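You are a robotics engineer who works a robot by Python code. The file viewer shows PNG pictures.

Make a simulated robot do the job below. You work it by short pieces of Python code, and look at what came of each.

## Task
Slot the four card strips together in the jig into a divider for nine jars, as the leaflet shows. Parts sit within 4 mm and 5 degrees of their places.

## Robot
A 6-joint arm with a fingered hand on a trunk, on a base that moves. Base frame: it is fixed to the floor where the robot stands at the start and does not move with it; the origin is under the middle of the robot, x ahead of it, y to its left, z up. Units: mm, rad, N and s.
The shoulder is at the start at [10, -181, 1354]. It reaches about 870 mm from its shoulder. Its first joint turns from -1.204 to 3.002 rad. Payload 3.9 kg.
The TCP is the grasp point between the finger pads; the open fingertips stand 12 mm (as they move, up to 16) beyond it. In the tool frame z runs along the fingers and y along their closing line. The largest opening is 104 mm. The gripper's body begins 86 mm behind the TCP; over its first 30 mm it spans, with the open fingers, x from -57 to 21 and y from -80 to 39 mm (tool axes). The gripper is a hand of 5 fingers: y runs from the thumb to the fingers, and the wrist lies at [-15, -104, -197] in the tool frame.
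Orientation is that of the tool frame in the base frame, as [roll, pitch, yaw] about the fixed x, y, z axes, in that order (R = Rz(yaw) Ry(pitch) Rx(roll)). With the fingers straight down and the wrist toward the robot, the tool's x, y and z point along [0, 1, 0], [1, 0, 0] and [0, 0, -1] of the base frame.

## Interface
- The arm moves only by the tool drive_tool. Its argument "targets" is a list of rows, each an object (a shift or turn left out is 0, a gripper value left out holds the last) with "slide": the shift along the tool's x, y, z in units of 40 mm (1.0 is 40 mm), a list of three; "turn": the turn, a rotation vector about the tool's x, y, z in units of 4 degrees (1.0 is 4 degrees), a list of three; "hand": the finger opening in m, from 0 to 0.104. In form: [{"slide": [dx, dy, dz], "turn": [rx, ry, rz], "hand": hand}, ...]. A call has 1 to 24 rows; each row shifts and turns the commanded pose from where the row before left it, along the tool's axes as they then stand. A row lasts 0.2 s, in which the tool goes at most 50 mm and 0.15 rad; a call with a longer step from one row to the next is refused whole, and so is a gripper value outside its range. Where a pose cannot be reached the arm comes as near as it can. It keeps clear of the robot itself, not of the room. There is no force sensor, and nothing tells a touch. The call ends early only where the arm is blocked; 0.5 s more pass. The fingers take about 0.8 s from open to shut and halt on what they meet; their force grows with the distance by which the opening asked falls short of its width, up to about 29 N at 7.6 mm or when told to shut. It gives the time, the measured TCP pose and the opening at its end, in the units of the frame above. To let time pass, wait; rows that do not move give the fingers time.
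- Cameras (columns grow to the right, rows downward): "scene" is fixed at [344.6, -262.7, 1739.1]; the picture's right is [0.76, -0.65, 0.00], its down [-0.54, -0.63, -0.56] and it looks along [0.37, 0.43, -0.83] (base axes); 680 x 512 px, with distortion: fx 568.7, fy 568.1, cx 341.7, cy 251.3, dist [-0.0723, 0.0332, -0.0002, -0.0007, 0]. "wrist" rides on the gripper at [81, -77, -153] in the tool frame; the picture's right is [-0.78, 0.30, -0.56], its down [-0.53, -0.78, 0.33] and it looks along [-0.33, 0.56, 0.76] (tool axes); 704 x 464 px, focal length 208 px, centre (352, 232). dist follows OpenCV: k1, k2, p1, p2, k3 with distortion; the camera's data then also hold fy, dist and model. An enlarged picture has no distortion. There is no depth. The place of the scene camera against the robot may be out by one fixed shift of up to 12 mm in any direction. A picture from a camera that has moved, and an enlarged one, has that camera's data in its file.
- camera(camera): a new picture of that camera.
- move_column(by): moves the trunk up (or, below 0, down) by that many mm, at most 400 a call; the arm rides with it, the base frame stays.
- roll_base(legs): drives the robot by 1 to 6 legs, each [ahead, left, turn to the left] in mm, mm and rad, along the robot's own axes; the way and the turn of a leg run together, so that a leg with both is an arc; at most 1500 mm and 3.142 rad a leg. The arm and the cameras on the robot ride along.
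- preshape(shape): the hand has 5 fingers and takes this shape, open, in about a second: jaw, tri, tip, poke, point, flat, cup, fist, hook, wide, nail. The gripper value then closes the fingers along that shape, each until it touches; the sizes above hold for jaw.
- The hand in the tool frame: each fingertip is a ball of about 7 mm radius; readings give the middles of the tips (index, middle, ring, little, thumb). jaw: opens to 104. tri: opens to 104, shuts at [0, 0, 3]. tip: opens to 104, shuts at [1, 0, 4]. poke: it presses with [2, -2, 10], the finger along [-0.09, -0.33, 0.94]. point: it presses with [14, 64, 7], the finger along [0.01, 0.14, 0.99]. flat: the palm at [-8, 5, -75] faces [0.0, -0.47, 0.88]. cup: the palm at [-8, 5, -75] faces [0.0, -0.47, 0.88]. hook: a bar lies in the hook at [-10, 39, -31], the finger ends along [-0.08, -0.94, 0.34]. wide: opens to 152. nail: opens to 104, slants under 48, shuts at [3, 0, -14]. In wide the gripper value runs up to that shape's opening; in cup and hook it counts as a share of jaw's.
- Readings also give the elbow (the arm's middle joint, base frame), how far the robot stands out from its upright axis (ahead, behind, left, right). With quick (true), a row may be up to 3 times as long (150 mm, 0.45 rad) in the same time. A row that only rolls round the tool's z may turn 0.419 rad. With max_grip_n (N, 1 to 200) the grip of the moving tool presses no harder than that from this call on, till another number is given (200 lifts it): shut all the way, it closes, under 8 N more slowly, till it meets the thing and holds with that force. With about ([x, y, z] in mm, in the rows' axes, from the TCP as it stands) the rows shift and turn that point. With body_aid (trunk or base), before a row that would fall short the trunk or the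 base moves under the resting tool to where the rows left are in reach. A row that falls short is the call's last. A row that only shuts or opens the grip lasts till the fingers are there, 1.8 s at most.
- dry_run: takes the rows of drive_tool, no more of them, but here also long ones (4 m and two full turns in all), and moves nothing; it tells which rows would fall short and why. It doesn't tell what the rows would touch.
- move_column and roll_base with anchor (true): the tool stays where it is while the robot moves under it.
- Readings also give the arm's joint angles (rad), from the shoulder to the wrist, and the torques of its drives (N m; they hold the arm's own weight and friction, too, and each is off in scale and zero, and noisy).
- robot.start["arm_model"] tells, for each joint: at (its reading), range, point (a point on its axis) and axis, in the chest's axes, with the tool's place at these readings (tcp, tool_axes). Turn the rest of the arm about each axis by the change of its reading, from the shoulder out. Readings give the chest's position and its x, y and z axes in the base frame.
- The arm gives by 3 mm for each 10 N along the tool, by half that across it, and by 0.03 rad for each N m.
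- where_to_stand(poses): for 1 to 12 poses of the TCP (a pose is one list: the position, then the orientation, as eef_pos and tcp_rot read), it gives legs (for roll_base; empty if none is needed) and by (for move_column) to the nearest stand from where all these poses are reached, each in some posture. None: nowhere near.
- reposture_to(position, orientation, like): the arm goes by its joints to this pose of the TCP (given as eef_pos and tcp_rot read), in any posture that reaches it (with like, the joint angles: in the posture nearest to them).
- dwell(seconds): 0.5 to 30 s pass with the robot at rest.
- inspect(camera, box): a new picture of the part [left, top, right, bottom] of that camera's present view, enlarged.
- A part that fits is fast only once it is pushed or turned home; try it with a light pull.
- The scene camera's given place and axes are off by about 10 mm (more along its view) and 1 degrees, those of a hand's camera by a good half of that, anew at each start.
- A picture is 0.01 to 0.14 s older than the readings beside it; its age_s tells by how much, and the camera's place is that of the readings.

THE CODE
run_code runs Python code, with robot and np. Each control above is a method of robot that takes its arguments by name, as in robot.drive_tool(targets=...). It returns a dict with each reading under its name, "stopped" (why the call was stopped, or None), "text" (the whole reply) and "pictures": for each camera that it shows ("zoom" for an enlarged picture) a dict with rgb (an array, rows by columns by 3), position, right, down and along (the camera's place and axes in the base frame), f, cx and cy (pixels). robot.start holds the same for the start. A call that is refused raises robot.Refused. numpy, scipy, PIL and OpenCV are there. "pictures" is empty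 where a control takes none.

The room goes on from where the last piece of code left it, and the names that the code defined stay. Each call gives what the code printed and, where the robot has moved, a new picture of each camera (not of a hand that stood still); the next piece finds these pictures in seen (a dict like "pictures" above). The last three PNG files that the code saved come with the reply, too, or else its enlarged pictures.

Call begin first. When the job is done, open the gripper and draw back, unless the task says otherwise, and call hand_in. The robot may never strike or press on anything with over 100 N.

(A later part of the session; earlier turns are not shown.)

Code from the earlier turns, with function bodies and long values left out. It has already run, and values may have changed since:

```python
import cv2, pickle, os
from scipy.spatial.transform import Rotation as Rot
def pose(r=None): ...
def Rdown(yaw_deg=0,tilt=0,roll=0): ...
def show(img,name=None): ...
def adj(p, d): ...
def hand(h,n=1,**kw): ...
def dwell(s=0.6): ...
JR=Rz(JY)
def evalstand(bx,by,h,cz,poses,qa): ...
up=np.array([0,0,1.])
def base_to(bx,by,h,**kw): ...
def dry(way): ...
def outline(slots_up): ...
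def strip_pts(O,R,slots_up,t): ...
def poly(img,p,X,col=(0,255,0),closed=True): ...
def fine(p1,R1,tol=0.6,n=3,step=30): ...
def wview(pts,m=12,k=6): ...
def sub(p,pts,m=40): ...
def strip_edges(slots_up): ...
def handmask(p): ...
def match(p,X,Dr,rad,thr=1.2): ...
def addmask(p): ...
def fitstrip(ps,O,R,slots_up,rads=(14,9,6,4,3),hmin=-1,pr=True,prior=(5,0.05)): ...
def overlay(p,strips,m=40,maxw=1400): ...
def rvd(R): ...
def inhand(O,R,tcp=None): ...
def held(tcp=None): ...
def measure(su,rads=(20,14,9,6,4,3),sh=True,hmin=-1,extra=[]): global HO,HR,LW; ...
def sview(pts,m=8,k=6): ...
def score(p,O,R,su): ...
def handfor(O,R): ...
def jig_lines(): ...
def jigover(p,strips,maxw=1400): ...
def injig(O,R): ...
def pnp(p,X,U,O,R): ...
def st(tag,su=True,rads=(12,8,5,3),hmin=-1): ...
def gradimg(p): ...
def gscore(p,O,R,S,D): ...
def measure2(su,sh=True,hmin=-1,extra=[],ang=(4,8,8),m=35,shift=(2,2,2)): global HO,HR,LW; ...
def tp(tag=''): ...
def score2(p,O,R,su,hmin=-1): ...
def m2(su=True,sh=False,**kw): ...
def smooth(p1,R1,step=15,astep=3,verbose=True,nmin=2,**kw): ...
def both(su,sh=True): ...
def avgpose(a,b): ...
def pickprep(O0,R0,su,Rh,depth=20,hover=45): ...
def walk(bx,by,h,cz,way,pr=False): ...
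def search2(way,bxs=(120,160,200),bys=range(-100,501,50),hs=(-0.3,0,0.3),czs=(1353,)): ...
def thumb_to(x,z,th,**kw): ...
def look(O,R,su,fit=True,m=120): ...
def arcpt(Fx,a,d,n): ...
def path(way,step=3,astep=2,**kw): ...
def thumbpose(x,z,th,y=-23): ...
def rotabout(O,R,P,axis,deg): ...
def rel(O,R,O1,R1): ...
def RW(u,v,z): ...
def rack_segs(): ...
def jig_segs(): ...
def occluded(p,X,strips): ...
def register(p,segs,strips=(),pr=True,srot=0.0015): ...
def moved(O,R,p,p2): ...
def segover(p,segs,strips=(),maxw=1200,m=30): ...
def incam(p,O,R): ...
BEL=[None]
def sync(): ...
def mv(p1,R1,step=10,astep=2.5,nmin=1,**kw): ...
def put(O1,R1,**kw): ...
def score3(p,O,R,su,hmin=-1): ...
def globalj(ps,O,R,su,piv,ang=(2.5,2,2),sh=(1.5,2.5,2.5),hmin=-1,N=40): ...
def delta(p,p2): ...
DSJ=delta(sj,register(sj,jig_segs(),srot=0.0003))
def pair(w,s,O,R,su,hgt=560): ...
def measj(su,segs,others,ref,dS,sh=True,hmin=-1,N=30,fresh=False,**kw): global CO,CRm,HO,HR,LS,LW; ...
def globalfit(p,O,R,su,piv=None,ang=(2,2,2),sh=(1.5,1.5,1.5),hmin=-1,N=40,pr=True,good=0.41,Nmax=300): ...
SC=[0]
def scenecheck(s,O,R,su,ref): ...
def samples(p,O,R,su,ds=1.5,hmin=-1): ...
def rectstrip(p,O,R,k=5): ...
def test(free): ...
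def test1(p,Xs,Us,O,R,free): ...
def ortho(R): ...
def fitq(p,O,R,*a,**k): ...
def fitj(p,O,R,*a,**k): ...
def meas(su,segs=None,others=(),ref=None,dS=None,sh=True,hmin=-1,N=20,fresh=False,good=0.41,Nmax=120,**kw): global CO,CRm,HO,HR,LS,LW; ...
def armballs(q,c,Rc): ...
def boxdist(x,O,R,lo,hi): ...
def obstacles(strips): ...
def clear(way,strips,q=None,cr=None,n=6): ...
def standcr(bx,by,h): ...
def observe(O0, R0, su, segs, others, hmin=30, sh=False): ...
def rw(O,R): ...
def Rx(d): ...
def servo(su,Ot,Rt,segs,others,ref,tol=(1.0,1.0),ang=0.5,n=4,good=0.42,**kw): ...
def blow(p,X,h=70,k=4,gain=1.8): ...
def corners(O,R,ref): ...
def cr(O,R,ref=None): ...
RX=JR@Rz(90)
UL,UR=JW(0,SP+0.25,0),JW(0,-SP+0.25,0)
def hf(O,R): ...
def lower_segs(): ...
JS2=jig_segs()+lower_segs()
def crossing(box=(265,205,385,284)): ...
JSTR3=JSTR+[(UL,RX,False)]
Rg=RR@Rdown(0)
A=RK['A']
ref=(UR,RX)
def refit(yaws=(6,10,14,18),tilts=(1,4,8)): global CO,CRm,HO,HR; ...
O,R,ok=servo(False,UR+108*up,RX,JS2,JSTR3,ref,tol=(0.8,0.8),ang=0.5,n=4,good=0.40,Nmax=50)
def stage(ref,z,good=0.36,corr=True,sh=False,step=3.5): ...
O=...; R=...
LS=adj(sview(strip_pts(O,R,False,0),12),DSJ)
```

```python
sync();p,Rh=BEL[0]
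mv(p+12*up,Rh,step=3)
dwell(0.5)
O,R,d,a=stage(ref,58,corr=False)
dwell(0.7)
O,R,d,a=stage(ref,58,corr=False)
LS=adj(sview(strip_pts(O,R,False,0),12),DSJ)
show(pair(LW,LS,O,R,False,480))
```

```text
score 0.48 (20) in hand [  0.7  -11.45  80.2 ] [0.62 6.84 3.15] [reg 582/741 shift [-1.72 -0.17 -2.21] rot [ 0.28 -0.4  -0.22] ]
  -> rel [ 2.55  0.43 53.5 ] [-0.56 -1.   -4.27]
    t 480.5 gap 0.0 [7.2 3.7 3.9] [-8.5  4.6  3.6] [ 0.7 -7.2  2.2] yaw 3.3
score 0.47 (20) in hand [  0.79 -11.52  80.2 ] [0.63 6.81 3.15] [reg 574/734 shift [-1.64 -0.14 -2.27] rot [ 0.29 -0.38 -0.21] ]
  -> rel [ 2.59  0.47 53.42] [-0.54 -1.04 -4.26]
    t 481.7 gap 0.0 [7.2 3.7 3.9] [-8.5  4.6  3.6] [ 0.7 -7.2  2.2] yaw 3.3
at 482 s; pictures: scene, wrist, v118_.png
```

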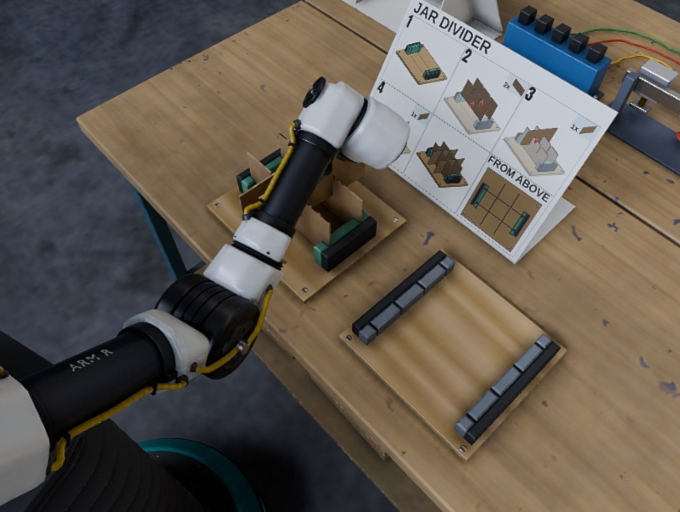

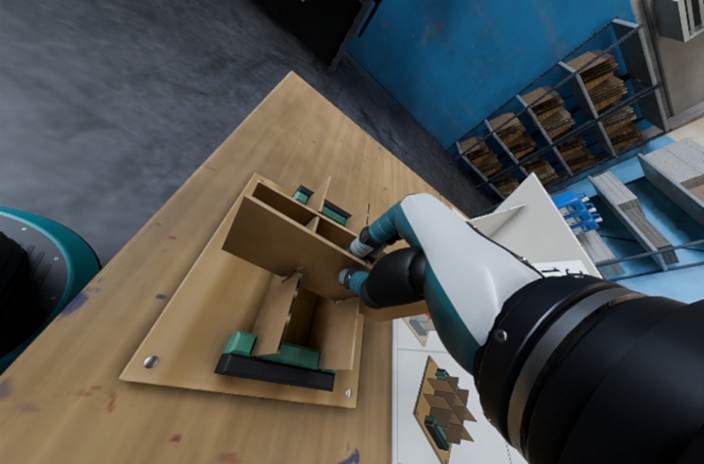

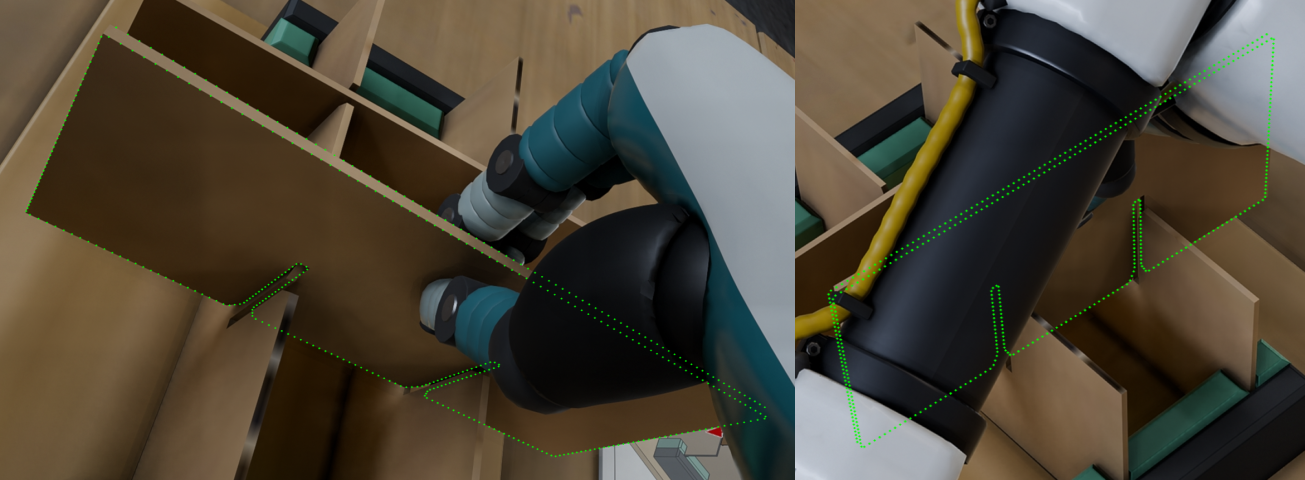

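```python
def offs(d,a): 
    return [d[0]+50*np.radians(a[1])-s*36.45*np.radians(a[2]) for s in (1,-1)],[d[0]-s*36.45*np.radians(a[2]) for s in (1,-1)]
for i in range(4):
    O,R,d,a=stage(ref,55,step=2)
    o=np.array(offs(d,a));print('offs',o.ravel())
    if np.abs(o).max()<1.0 and abs(d[1])<1.0 and SC[0]>0.36:break
show(overlay(LW,[(O,R,False)],maxw=1100))
```

```text
score 0.42 (20) in hand [  0.41 -10.86  79.64] [0.46 6.61 3.81] [reg 583/751 shift [-0.76 -0.54  0.14] rot [ 0.07 -0.39  0.05] ]
  -> rel [-1.1  -1.54 57.28] [-0.08  0.16  0.95]
    t 484.1 gap 0.0 [7.2 3.7 3.9] [-7.8  5.3  3. ] [ 0.7 -7.2  2.2] yaw 6.1
offs [-1.56 -0.35 -1.7  -0.49]
score 0.44 (20) in hand [  0.29 -12.26  82.05] [0.29 7.26 3.62] [reg 617/752 shift [1.75 1.66 1.55] rot [-0.17  0.04  0.03] ]
  -> rel [ 0.33 -0.53 53.39] [0.4  1.08 0.33]
    t 485.6 gap 0.0 [7.2 3.7 3.9] [-7.8  5.3  3. ] [ 0.7 -7.2  2.2] yaw 6.1
offs [1.06 1.47 0.12 0.53]
score 0.41 (20) in hand [ 0.71 -9.62 79.08] [0.4  6.62 3.72] [reg 631/820 shift [ 3.1   0.71 -0.27] rot [-0.15  0.29  0.13] ]
  -> rel [ 1.06  0.03 55.68] [ 0.17 -1.12  0.01]
    t 487.4 gap 0.0 [7.2 3.7 3.9] [-7.8  5.3  3. ] [ 0.7 -7.2  2.2] yaw 6.1
offs [0.08 0.09 1.05 1.06]
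score 0.44 (20) in hand [  1.16 -11.14  80.17] [0.42 6.96 3.87] [reg 642/815 shift [3.58 0.79 1.29] rot [-0.07  0.35 -0.09] ]
  -> rel [-0.9   0.1  55.18] [ 0.03  0.19 -0.06]
    t 488.7 gap 0.0 [7.2 3.7 3.9] [-7.8  5.3  3. ] [ 0.7 -7.2  2.2] yaw 6.1
offs [-0.69 -0.77 -0.85 -0.94]
at 489 s; pictures: scene, wrist, v119_.png
```

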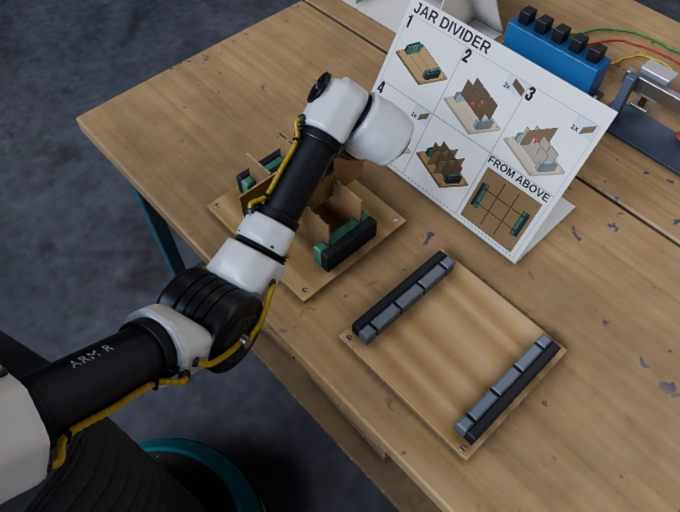

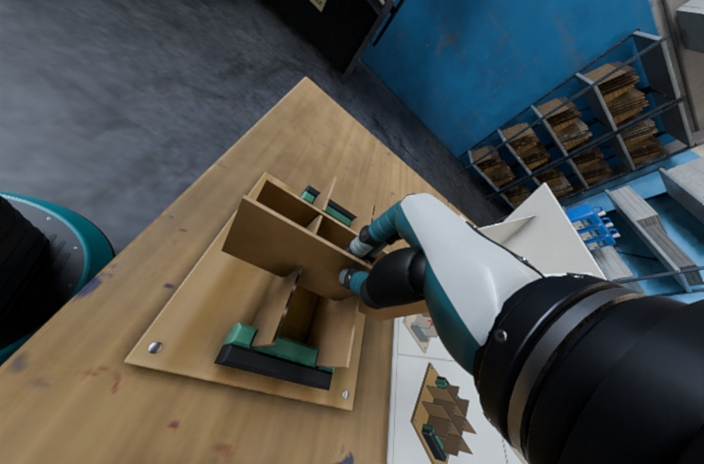

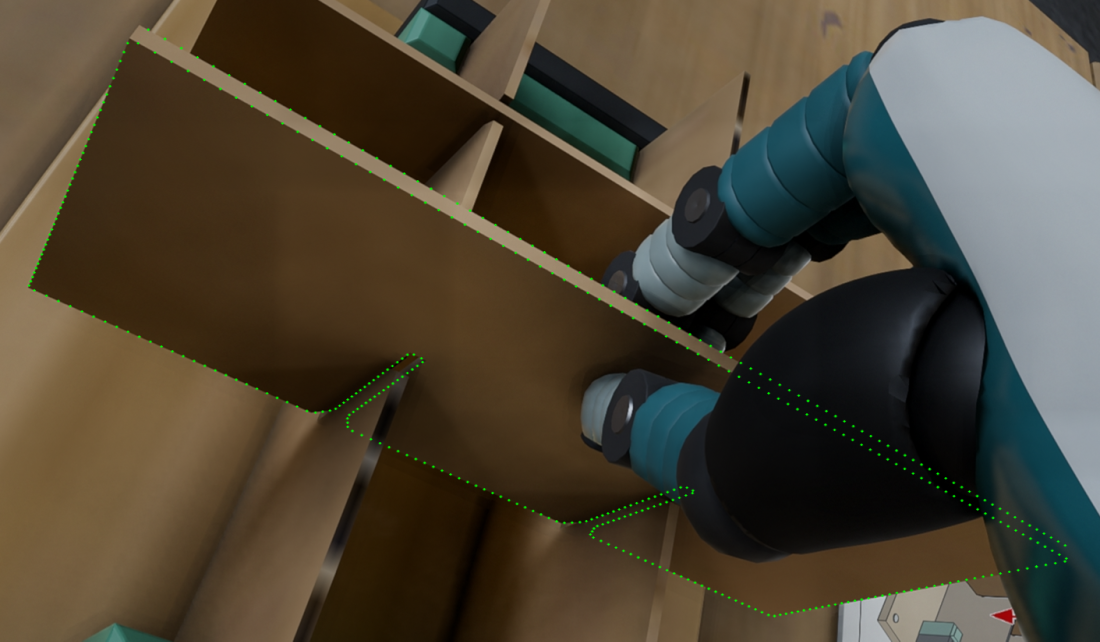

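```python
p,Rh=BEL[0]
mv(p-11*up+RX@[0.4,0,0],Rh,step=3)
O,R,d,a=stage(ref,44,corr=False)
show(overlay(LW,[(O,R,False)],maxw=1100))
```

```text
score 0.43 (20) in hand [  1.33 -10.93  78.76] [0.47 6.76 3.77] [reg 656/818 shift [ 3.26 -0.15  0.49] rot [-0.05  0.13  0.08] ]
  -> rel [-0.5  -0.09 44.53] [-0.14 -0.03  0.02]
    t 490.3 gap 0.0 [7.2 3.7 3.9] [-7.8  5.3  3. ] [ 0.7 -7.2  2.2] yaw 6.1
at 490 s; pictures: scene, wrist, v120_.png
```

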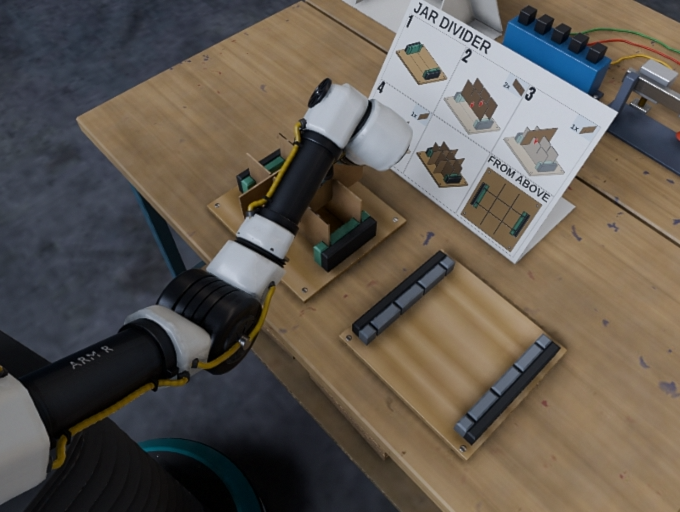

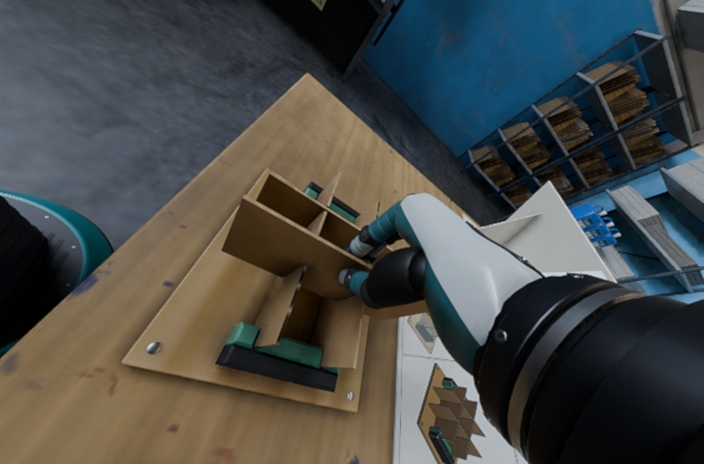

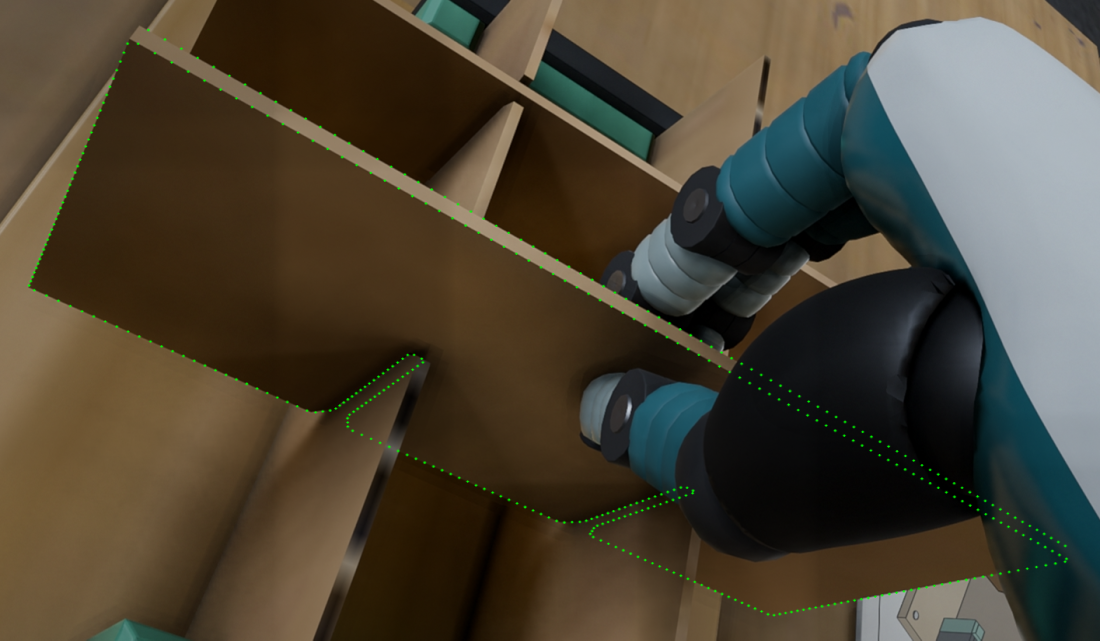

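```python
zc=d[2]
for z in (28,12):
    p,Rh=BEL[0]
    mv(p-(zc-z)*up,Rh,step=3.5)
    O,R,d,a=stage(ref,z,corr=False);zc=d[2]
    if abs(d[2]-z)>3 or abs(a[0])>1.5 or SC[0]<0.3: print('STOP');break
show(overlay(LW,[(O,R,False)],maxw=1100))
```

```text
score 0.39 (20) in hand [  1.8  -10.43  77.99] [0.42 6.68 3.91] [reg 571/797 shift [ 2.76  0.34 -0.21] rot [-0.15  0.27 -0.09] ]
  -> rel [-0.19 -0.18 27.63] [-0.05 -0.   -0.02]
    t 492.3 gap 0.0 [7.2 3.7 3.9] [-7.8  5.3  3. ] [ 0.7 -7.2  2.2] yaw 6.1
score 0.39 (20) in hand [ 0.57 -7.12 85.99] [-0.08  8.03  3.42] [reg 423/547 shift [ 2.36 -0.08 -0.6 ] rot [-0.07  0.19  0.03] ]
  -> rel [3.   0.19 5.15] [-0.56  1.28 -0.43]
    t 494.1 gap 0.0 [7.2 3.7 3.9] [-7.8  5.3  3. ] [ 0.7 -7.2  2.2] yaw 6.1
STOP
at 494 s; pictures: scene, wrist, v121_.png
```

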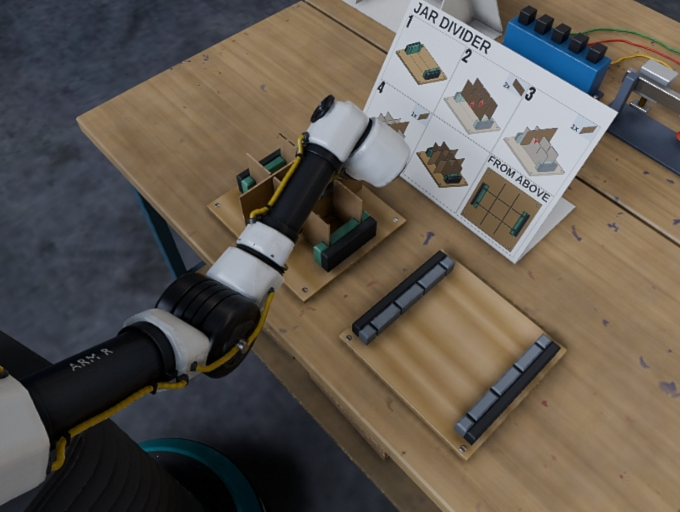

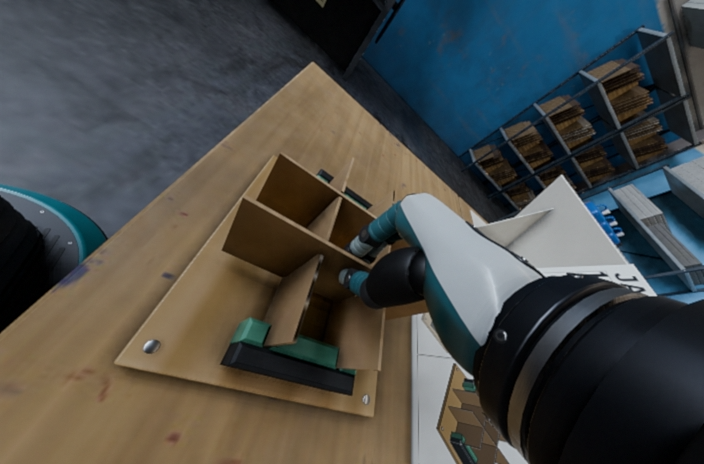

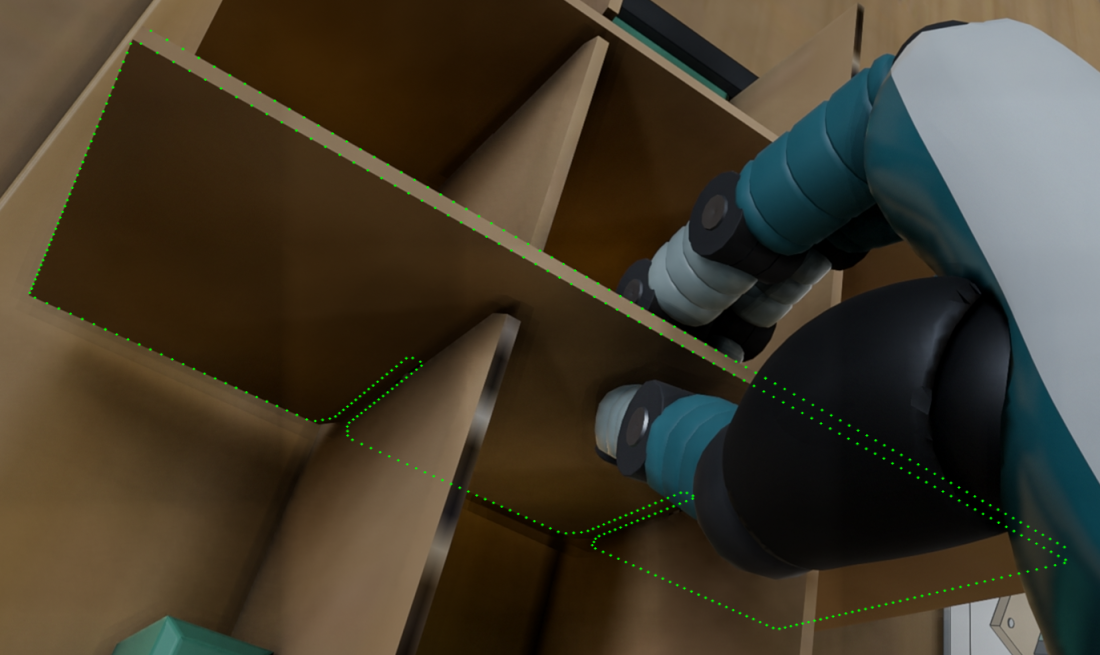

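```python
sync();p,Rh=BEL[0];print(p)
mv(p-9*up,Rh,step=2.5);dwell(0.5)
z1=crossing();print(pose()[0])
p,Rh=BEL[0]
mv(p-2.5*up,Rh,step=2.5);dwell(0.5)
z2=crossing();print(pose()[0])
show(np.hstack([z1,z2]))
```

```text
[702.5 244.2 983.7]
[704.  245.  973.9]
[703.  244.4 971.7]
at 497 s; pictures: scene, wrist, v122_.png
```

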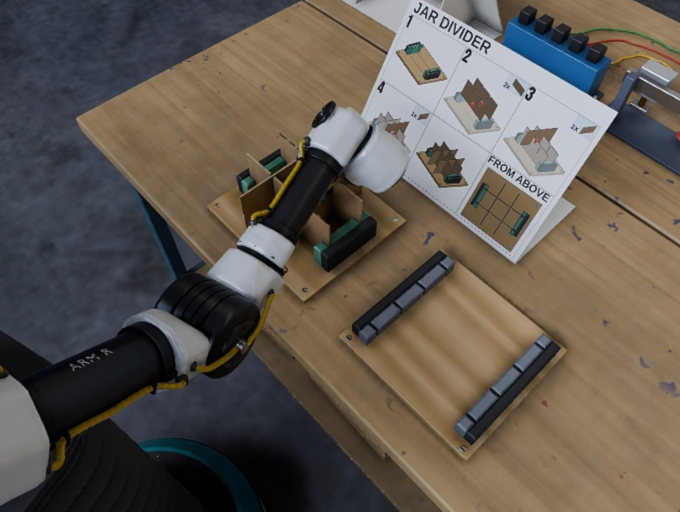

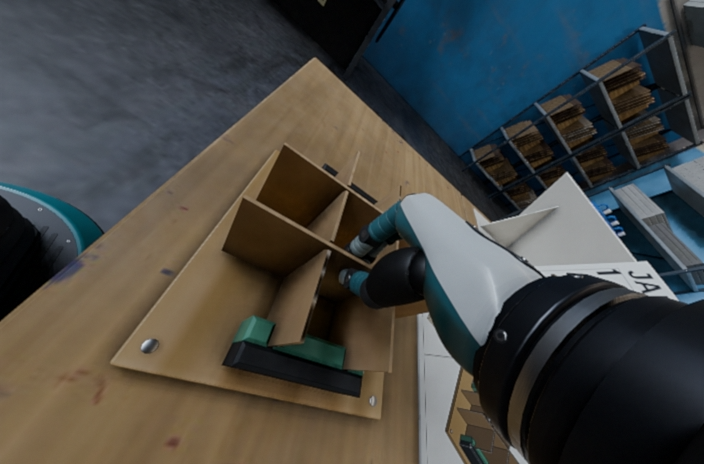

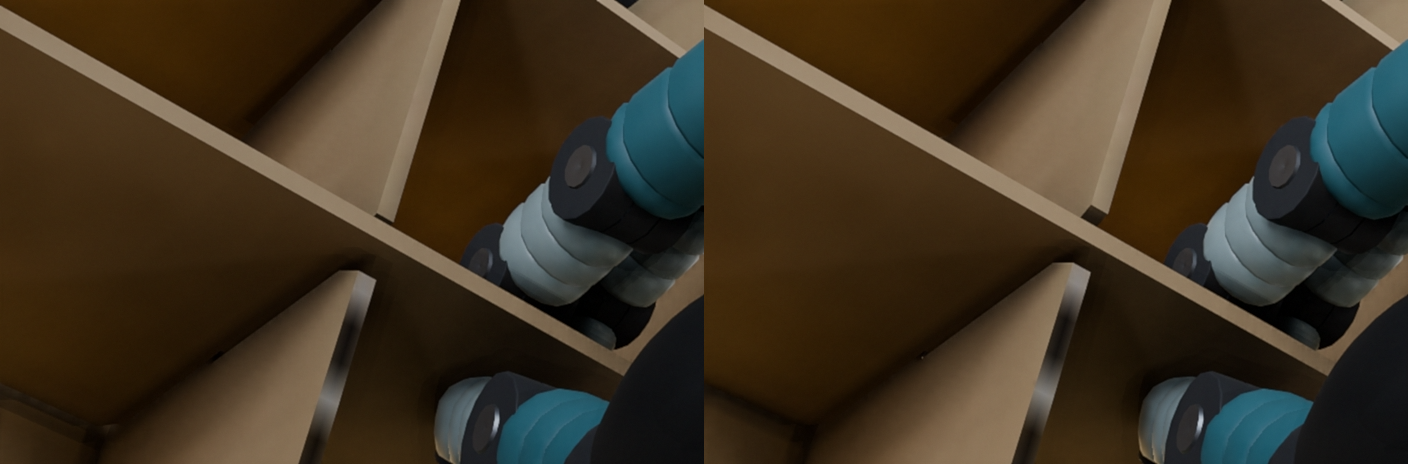

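```python
p,Rh=BEL[0]
mv(p-3*up,Rh,step=2);dwell(0.5)
z3=crossing();print(pose()[0])
hand(0.02);dwell(0.5)
z4=crossing();tp('open')
sync();p,Rh=BEL[0]
mv(p+30*up,Rh,step=5);mv(p+110*up,Rh,step=12);dwell(0.5)
show(np.hstack([z3,z4]))
```

```text
[703.4 245.1 972. ]
open t 499.8 gap 20.1 [ 8.4 18.2  3.8] [-8.6 16.8  4.3] [ -0.3 -18.    3.1] yaw -4.7
at 504 s; pictures: scene, wrist, v123_.png
```

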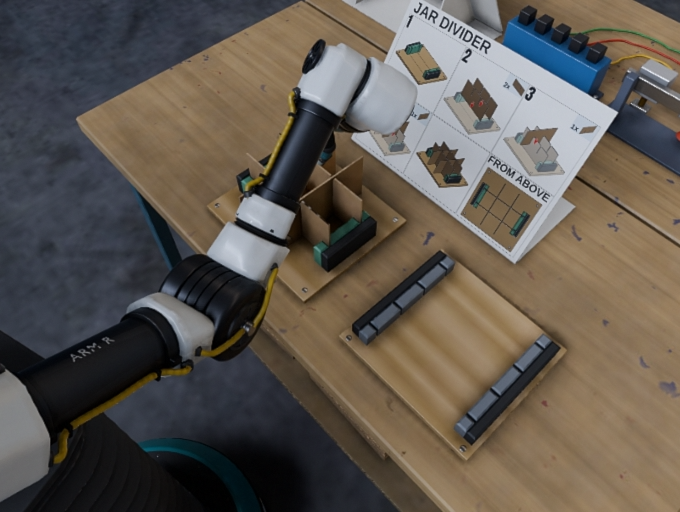

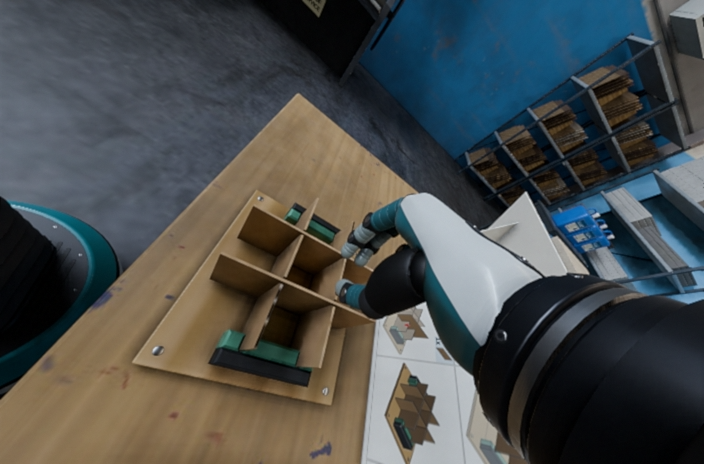

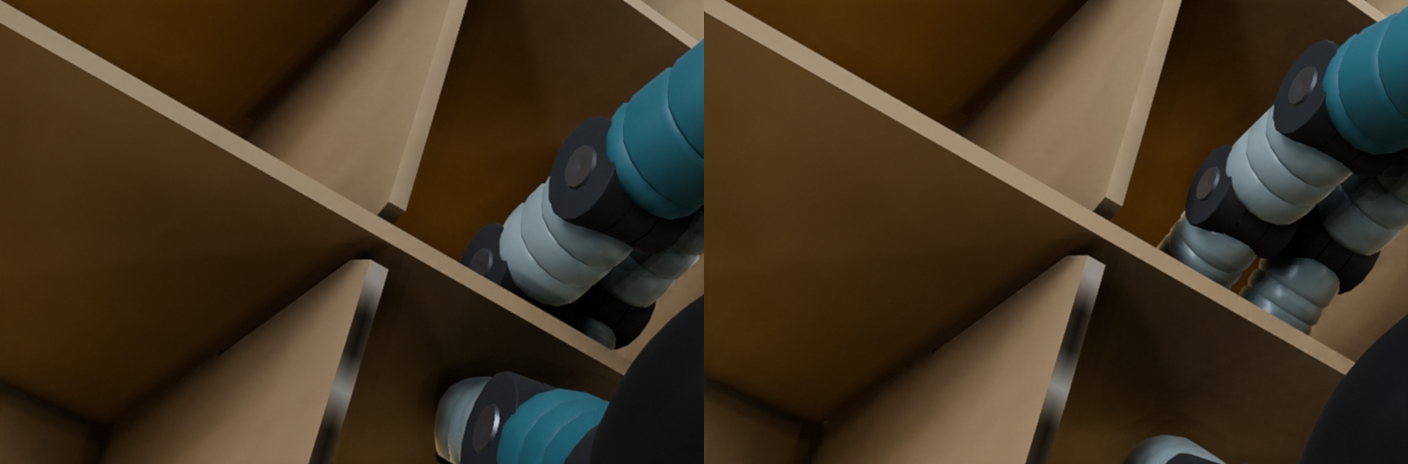

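```python
ALL=JSTR3+[(UR,RX,False)]
pts=np.vstack([strip_pts(O,R,s,0) for O,R,s in ALL])
w1=addmask(wview(pts,15));w1=register(w1,JS2,ALL)
show(overlay(w1,ALL,maxw=1200))
way=[(np.array([660,150,1101.]),JR@Rot.from_euler('z',45,degrees=True).as_matrix()@Rdown(0)),(A+210*up,Rg)]
print(clear(way,ALL));dry(way)
```

```text
[reg 777/1086 shift [ 2.23  0.69 -0.85] rot [ 0.01  0.18 -0.16] ]
[ 660.  150. 1101.] margin 0.18 clear (127, 15, 1) [ 0.59  0.12  0.    1.85  0.41 -1.82 -0.27]
[ 642.72  -84.97 1101.5 ] margin 0.20 clear (180, 15, 1) [-0.06  1.21  0.    2.15  0.74 -1.3   0.9 ]
0.18480627408812467
every row is in reach
at 504 s; pictures: scene, wrist, v124_.png
```

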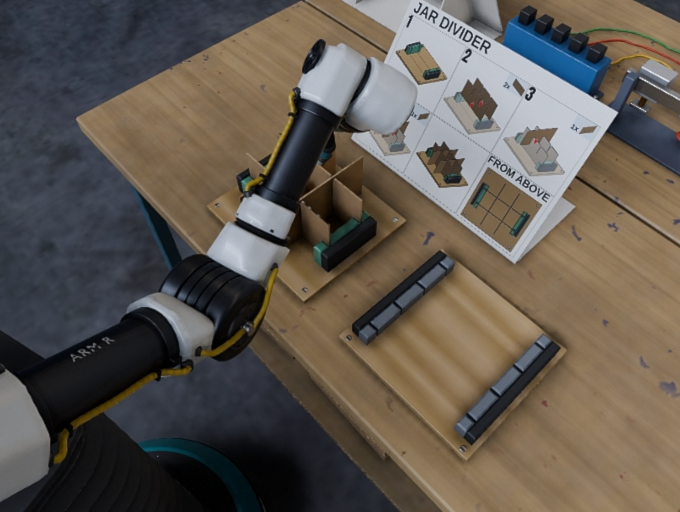

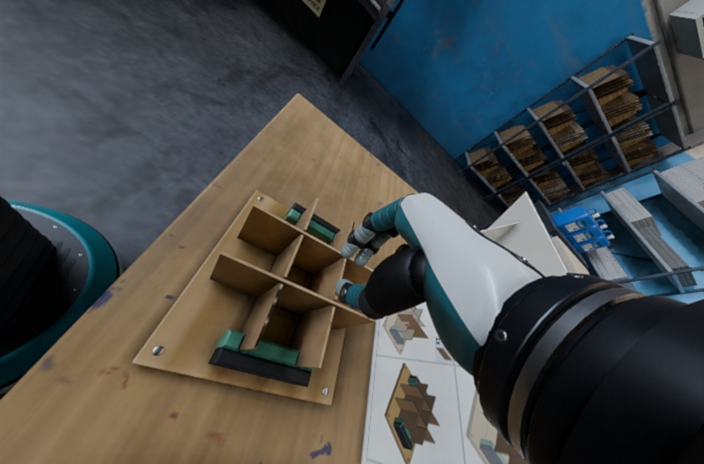

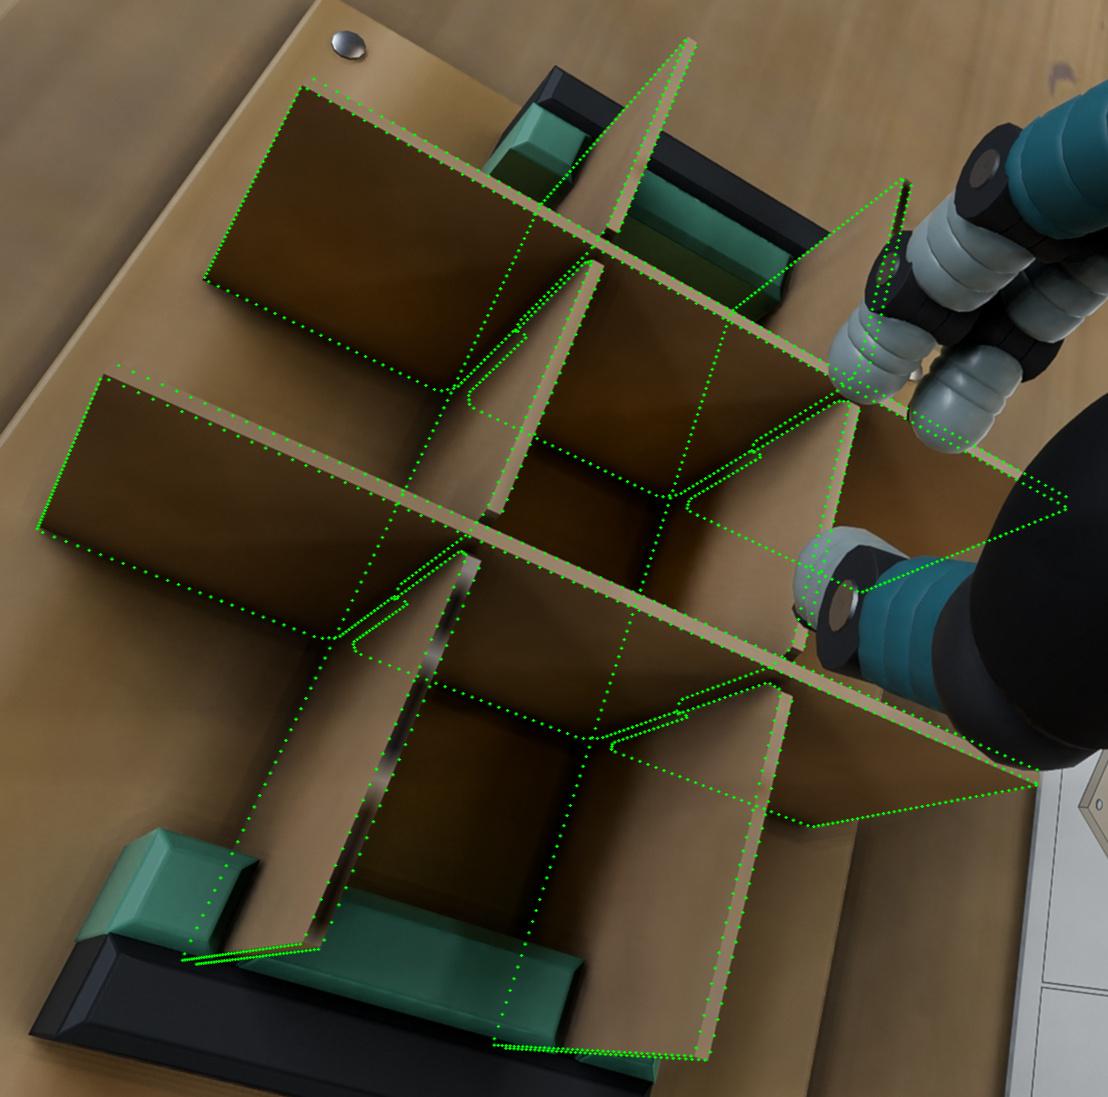

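```python
sync()
mv(*way[0],step=20,astep=4);mv(*way[1],step=20,astep=4)
hand(0.08);dwell(1.0)
s=adj(sview(pts,15),DSJ)
show(overlay(s,ALL,maxw=1000))
for O,R,su in ALL:
    O2,R2=fitq(s,O,R,su,(4,3),55) if False else (O,R)
z=robot.inspect(camera='scene',box=[355,30,615,260])['pictures']['zoom']['rgb']
z2=robot.inspect(camera='scene',box=[200,120,410,300])['pictures']['zoom']['rgb']
h=min(z.shape[0],z2.shape[0]);show(np.hstack([z[:h],z2[:h]]))
```

```text
at 511 s; pictures: scene, wrist, v125_.png, v126_.png
```

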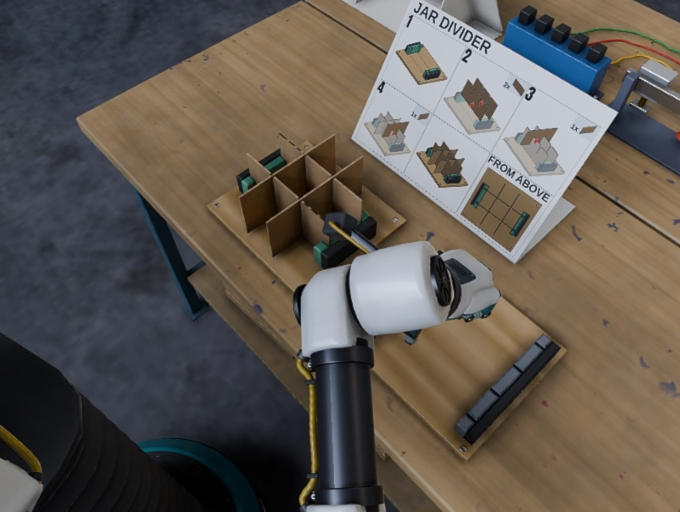

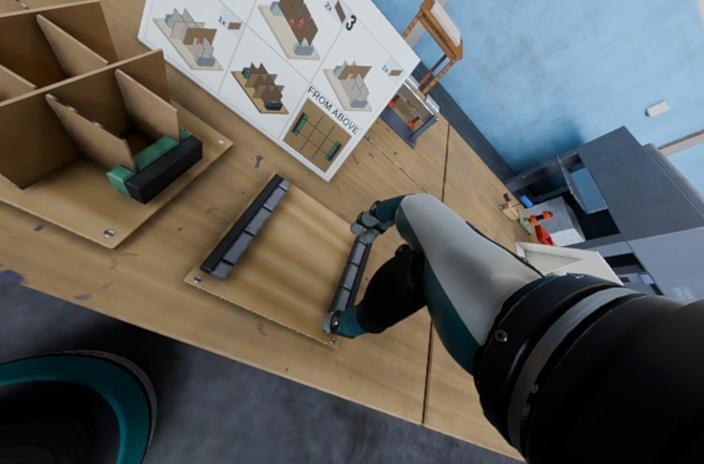

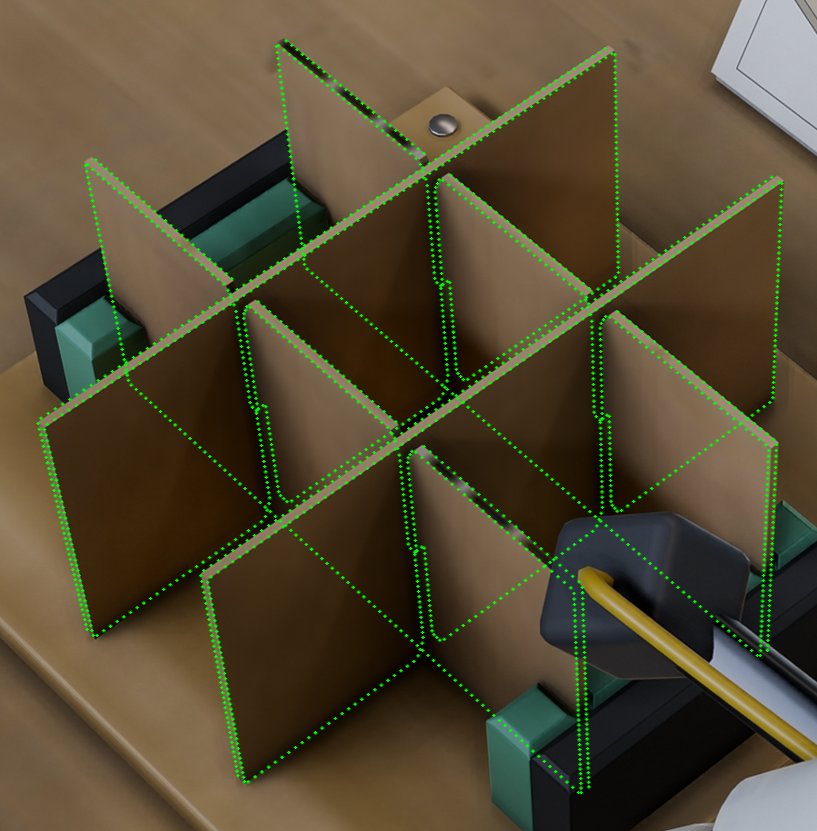

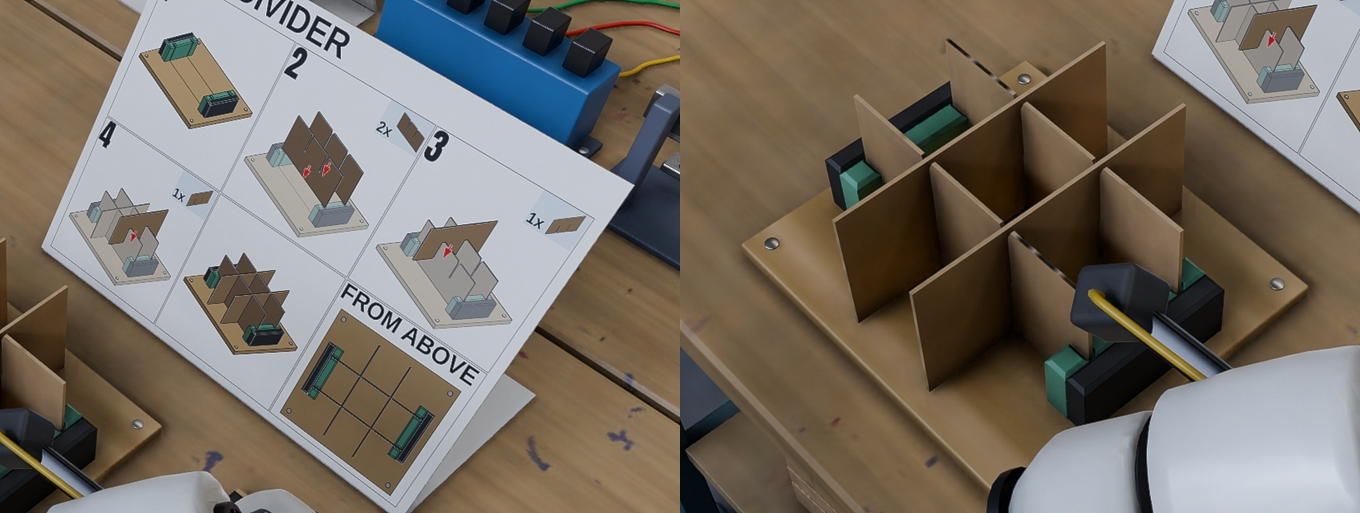

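```python
a=robot.start['pictures']['scene']['rgb'];b=robot.camera(camera='scene')['pictures']['scene']['rgb']
df=np.clip(np.abs(cv2.GaussianBlur(a,(0,0),1).astype(int)-cv2.GaussianBlur(b,(0,0),1).astype(int))*4,0,255).astype(np.uint8)
show(np.hstack([a,df]));tp('end')
```

```text
end t 511.5 gap 80.2 [ 8.6 47.5  3.9] [-8.8 46.8  3.6] [ -0.5 -48.2   2.3] yaw -2.3
at 511 s; pictures: v127_.png
```

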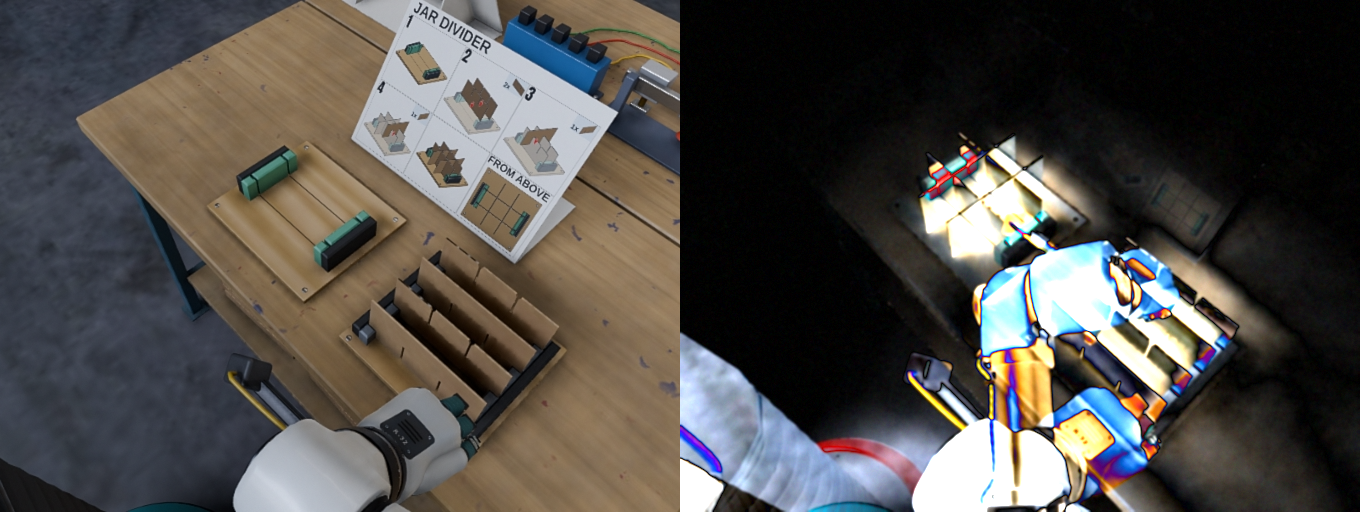

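Request:
hand_in()

```text
Handed in.
```

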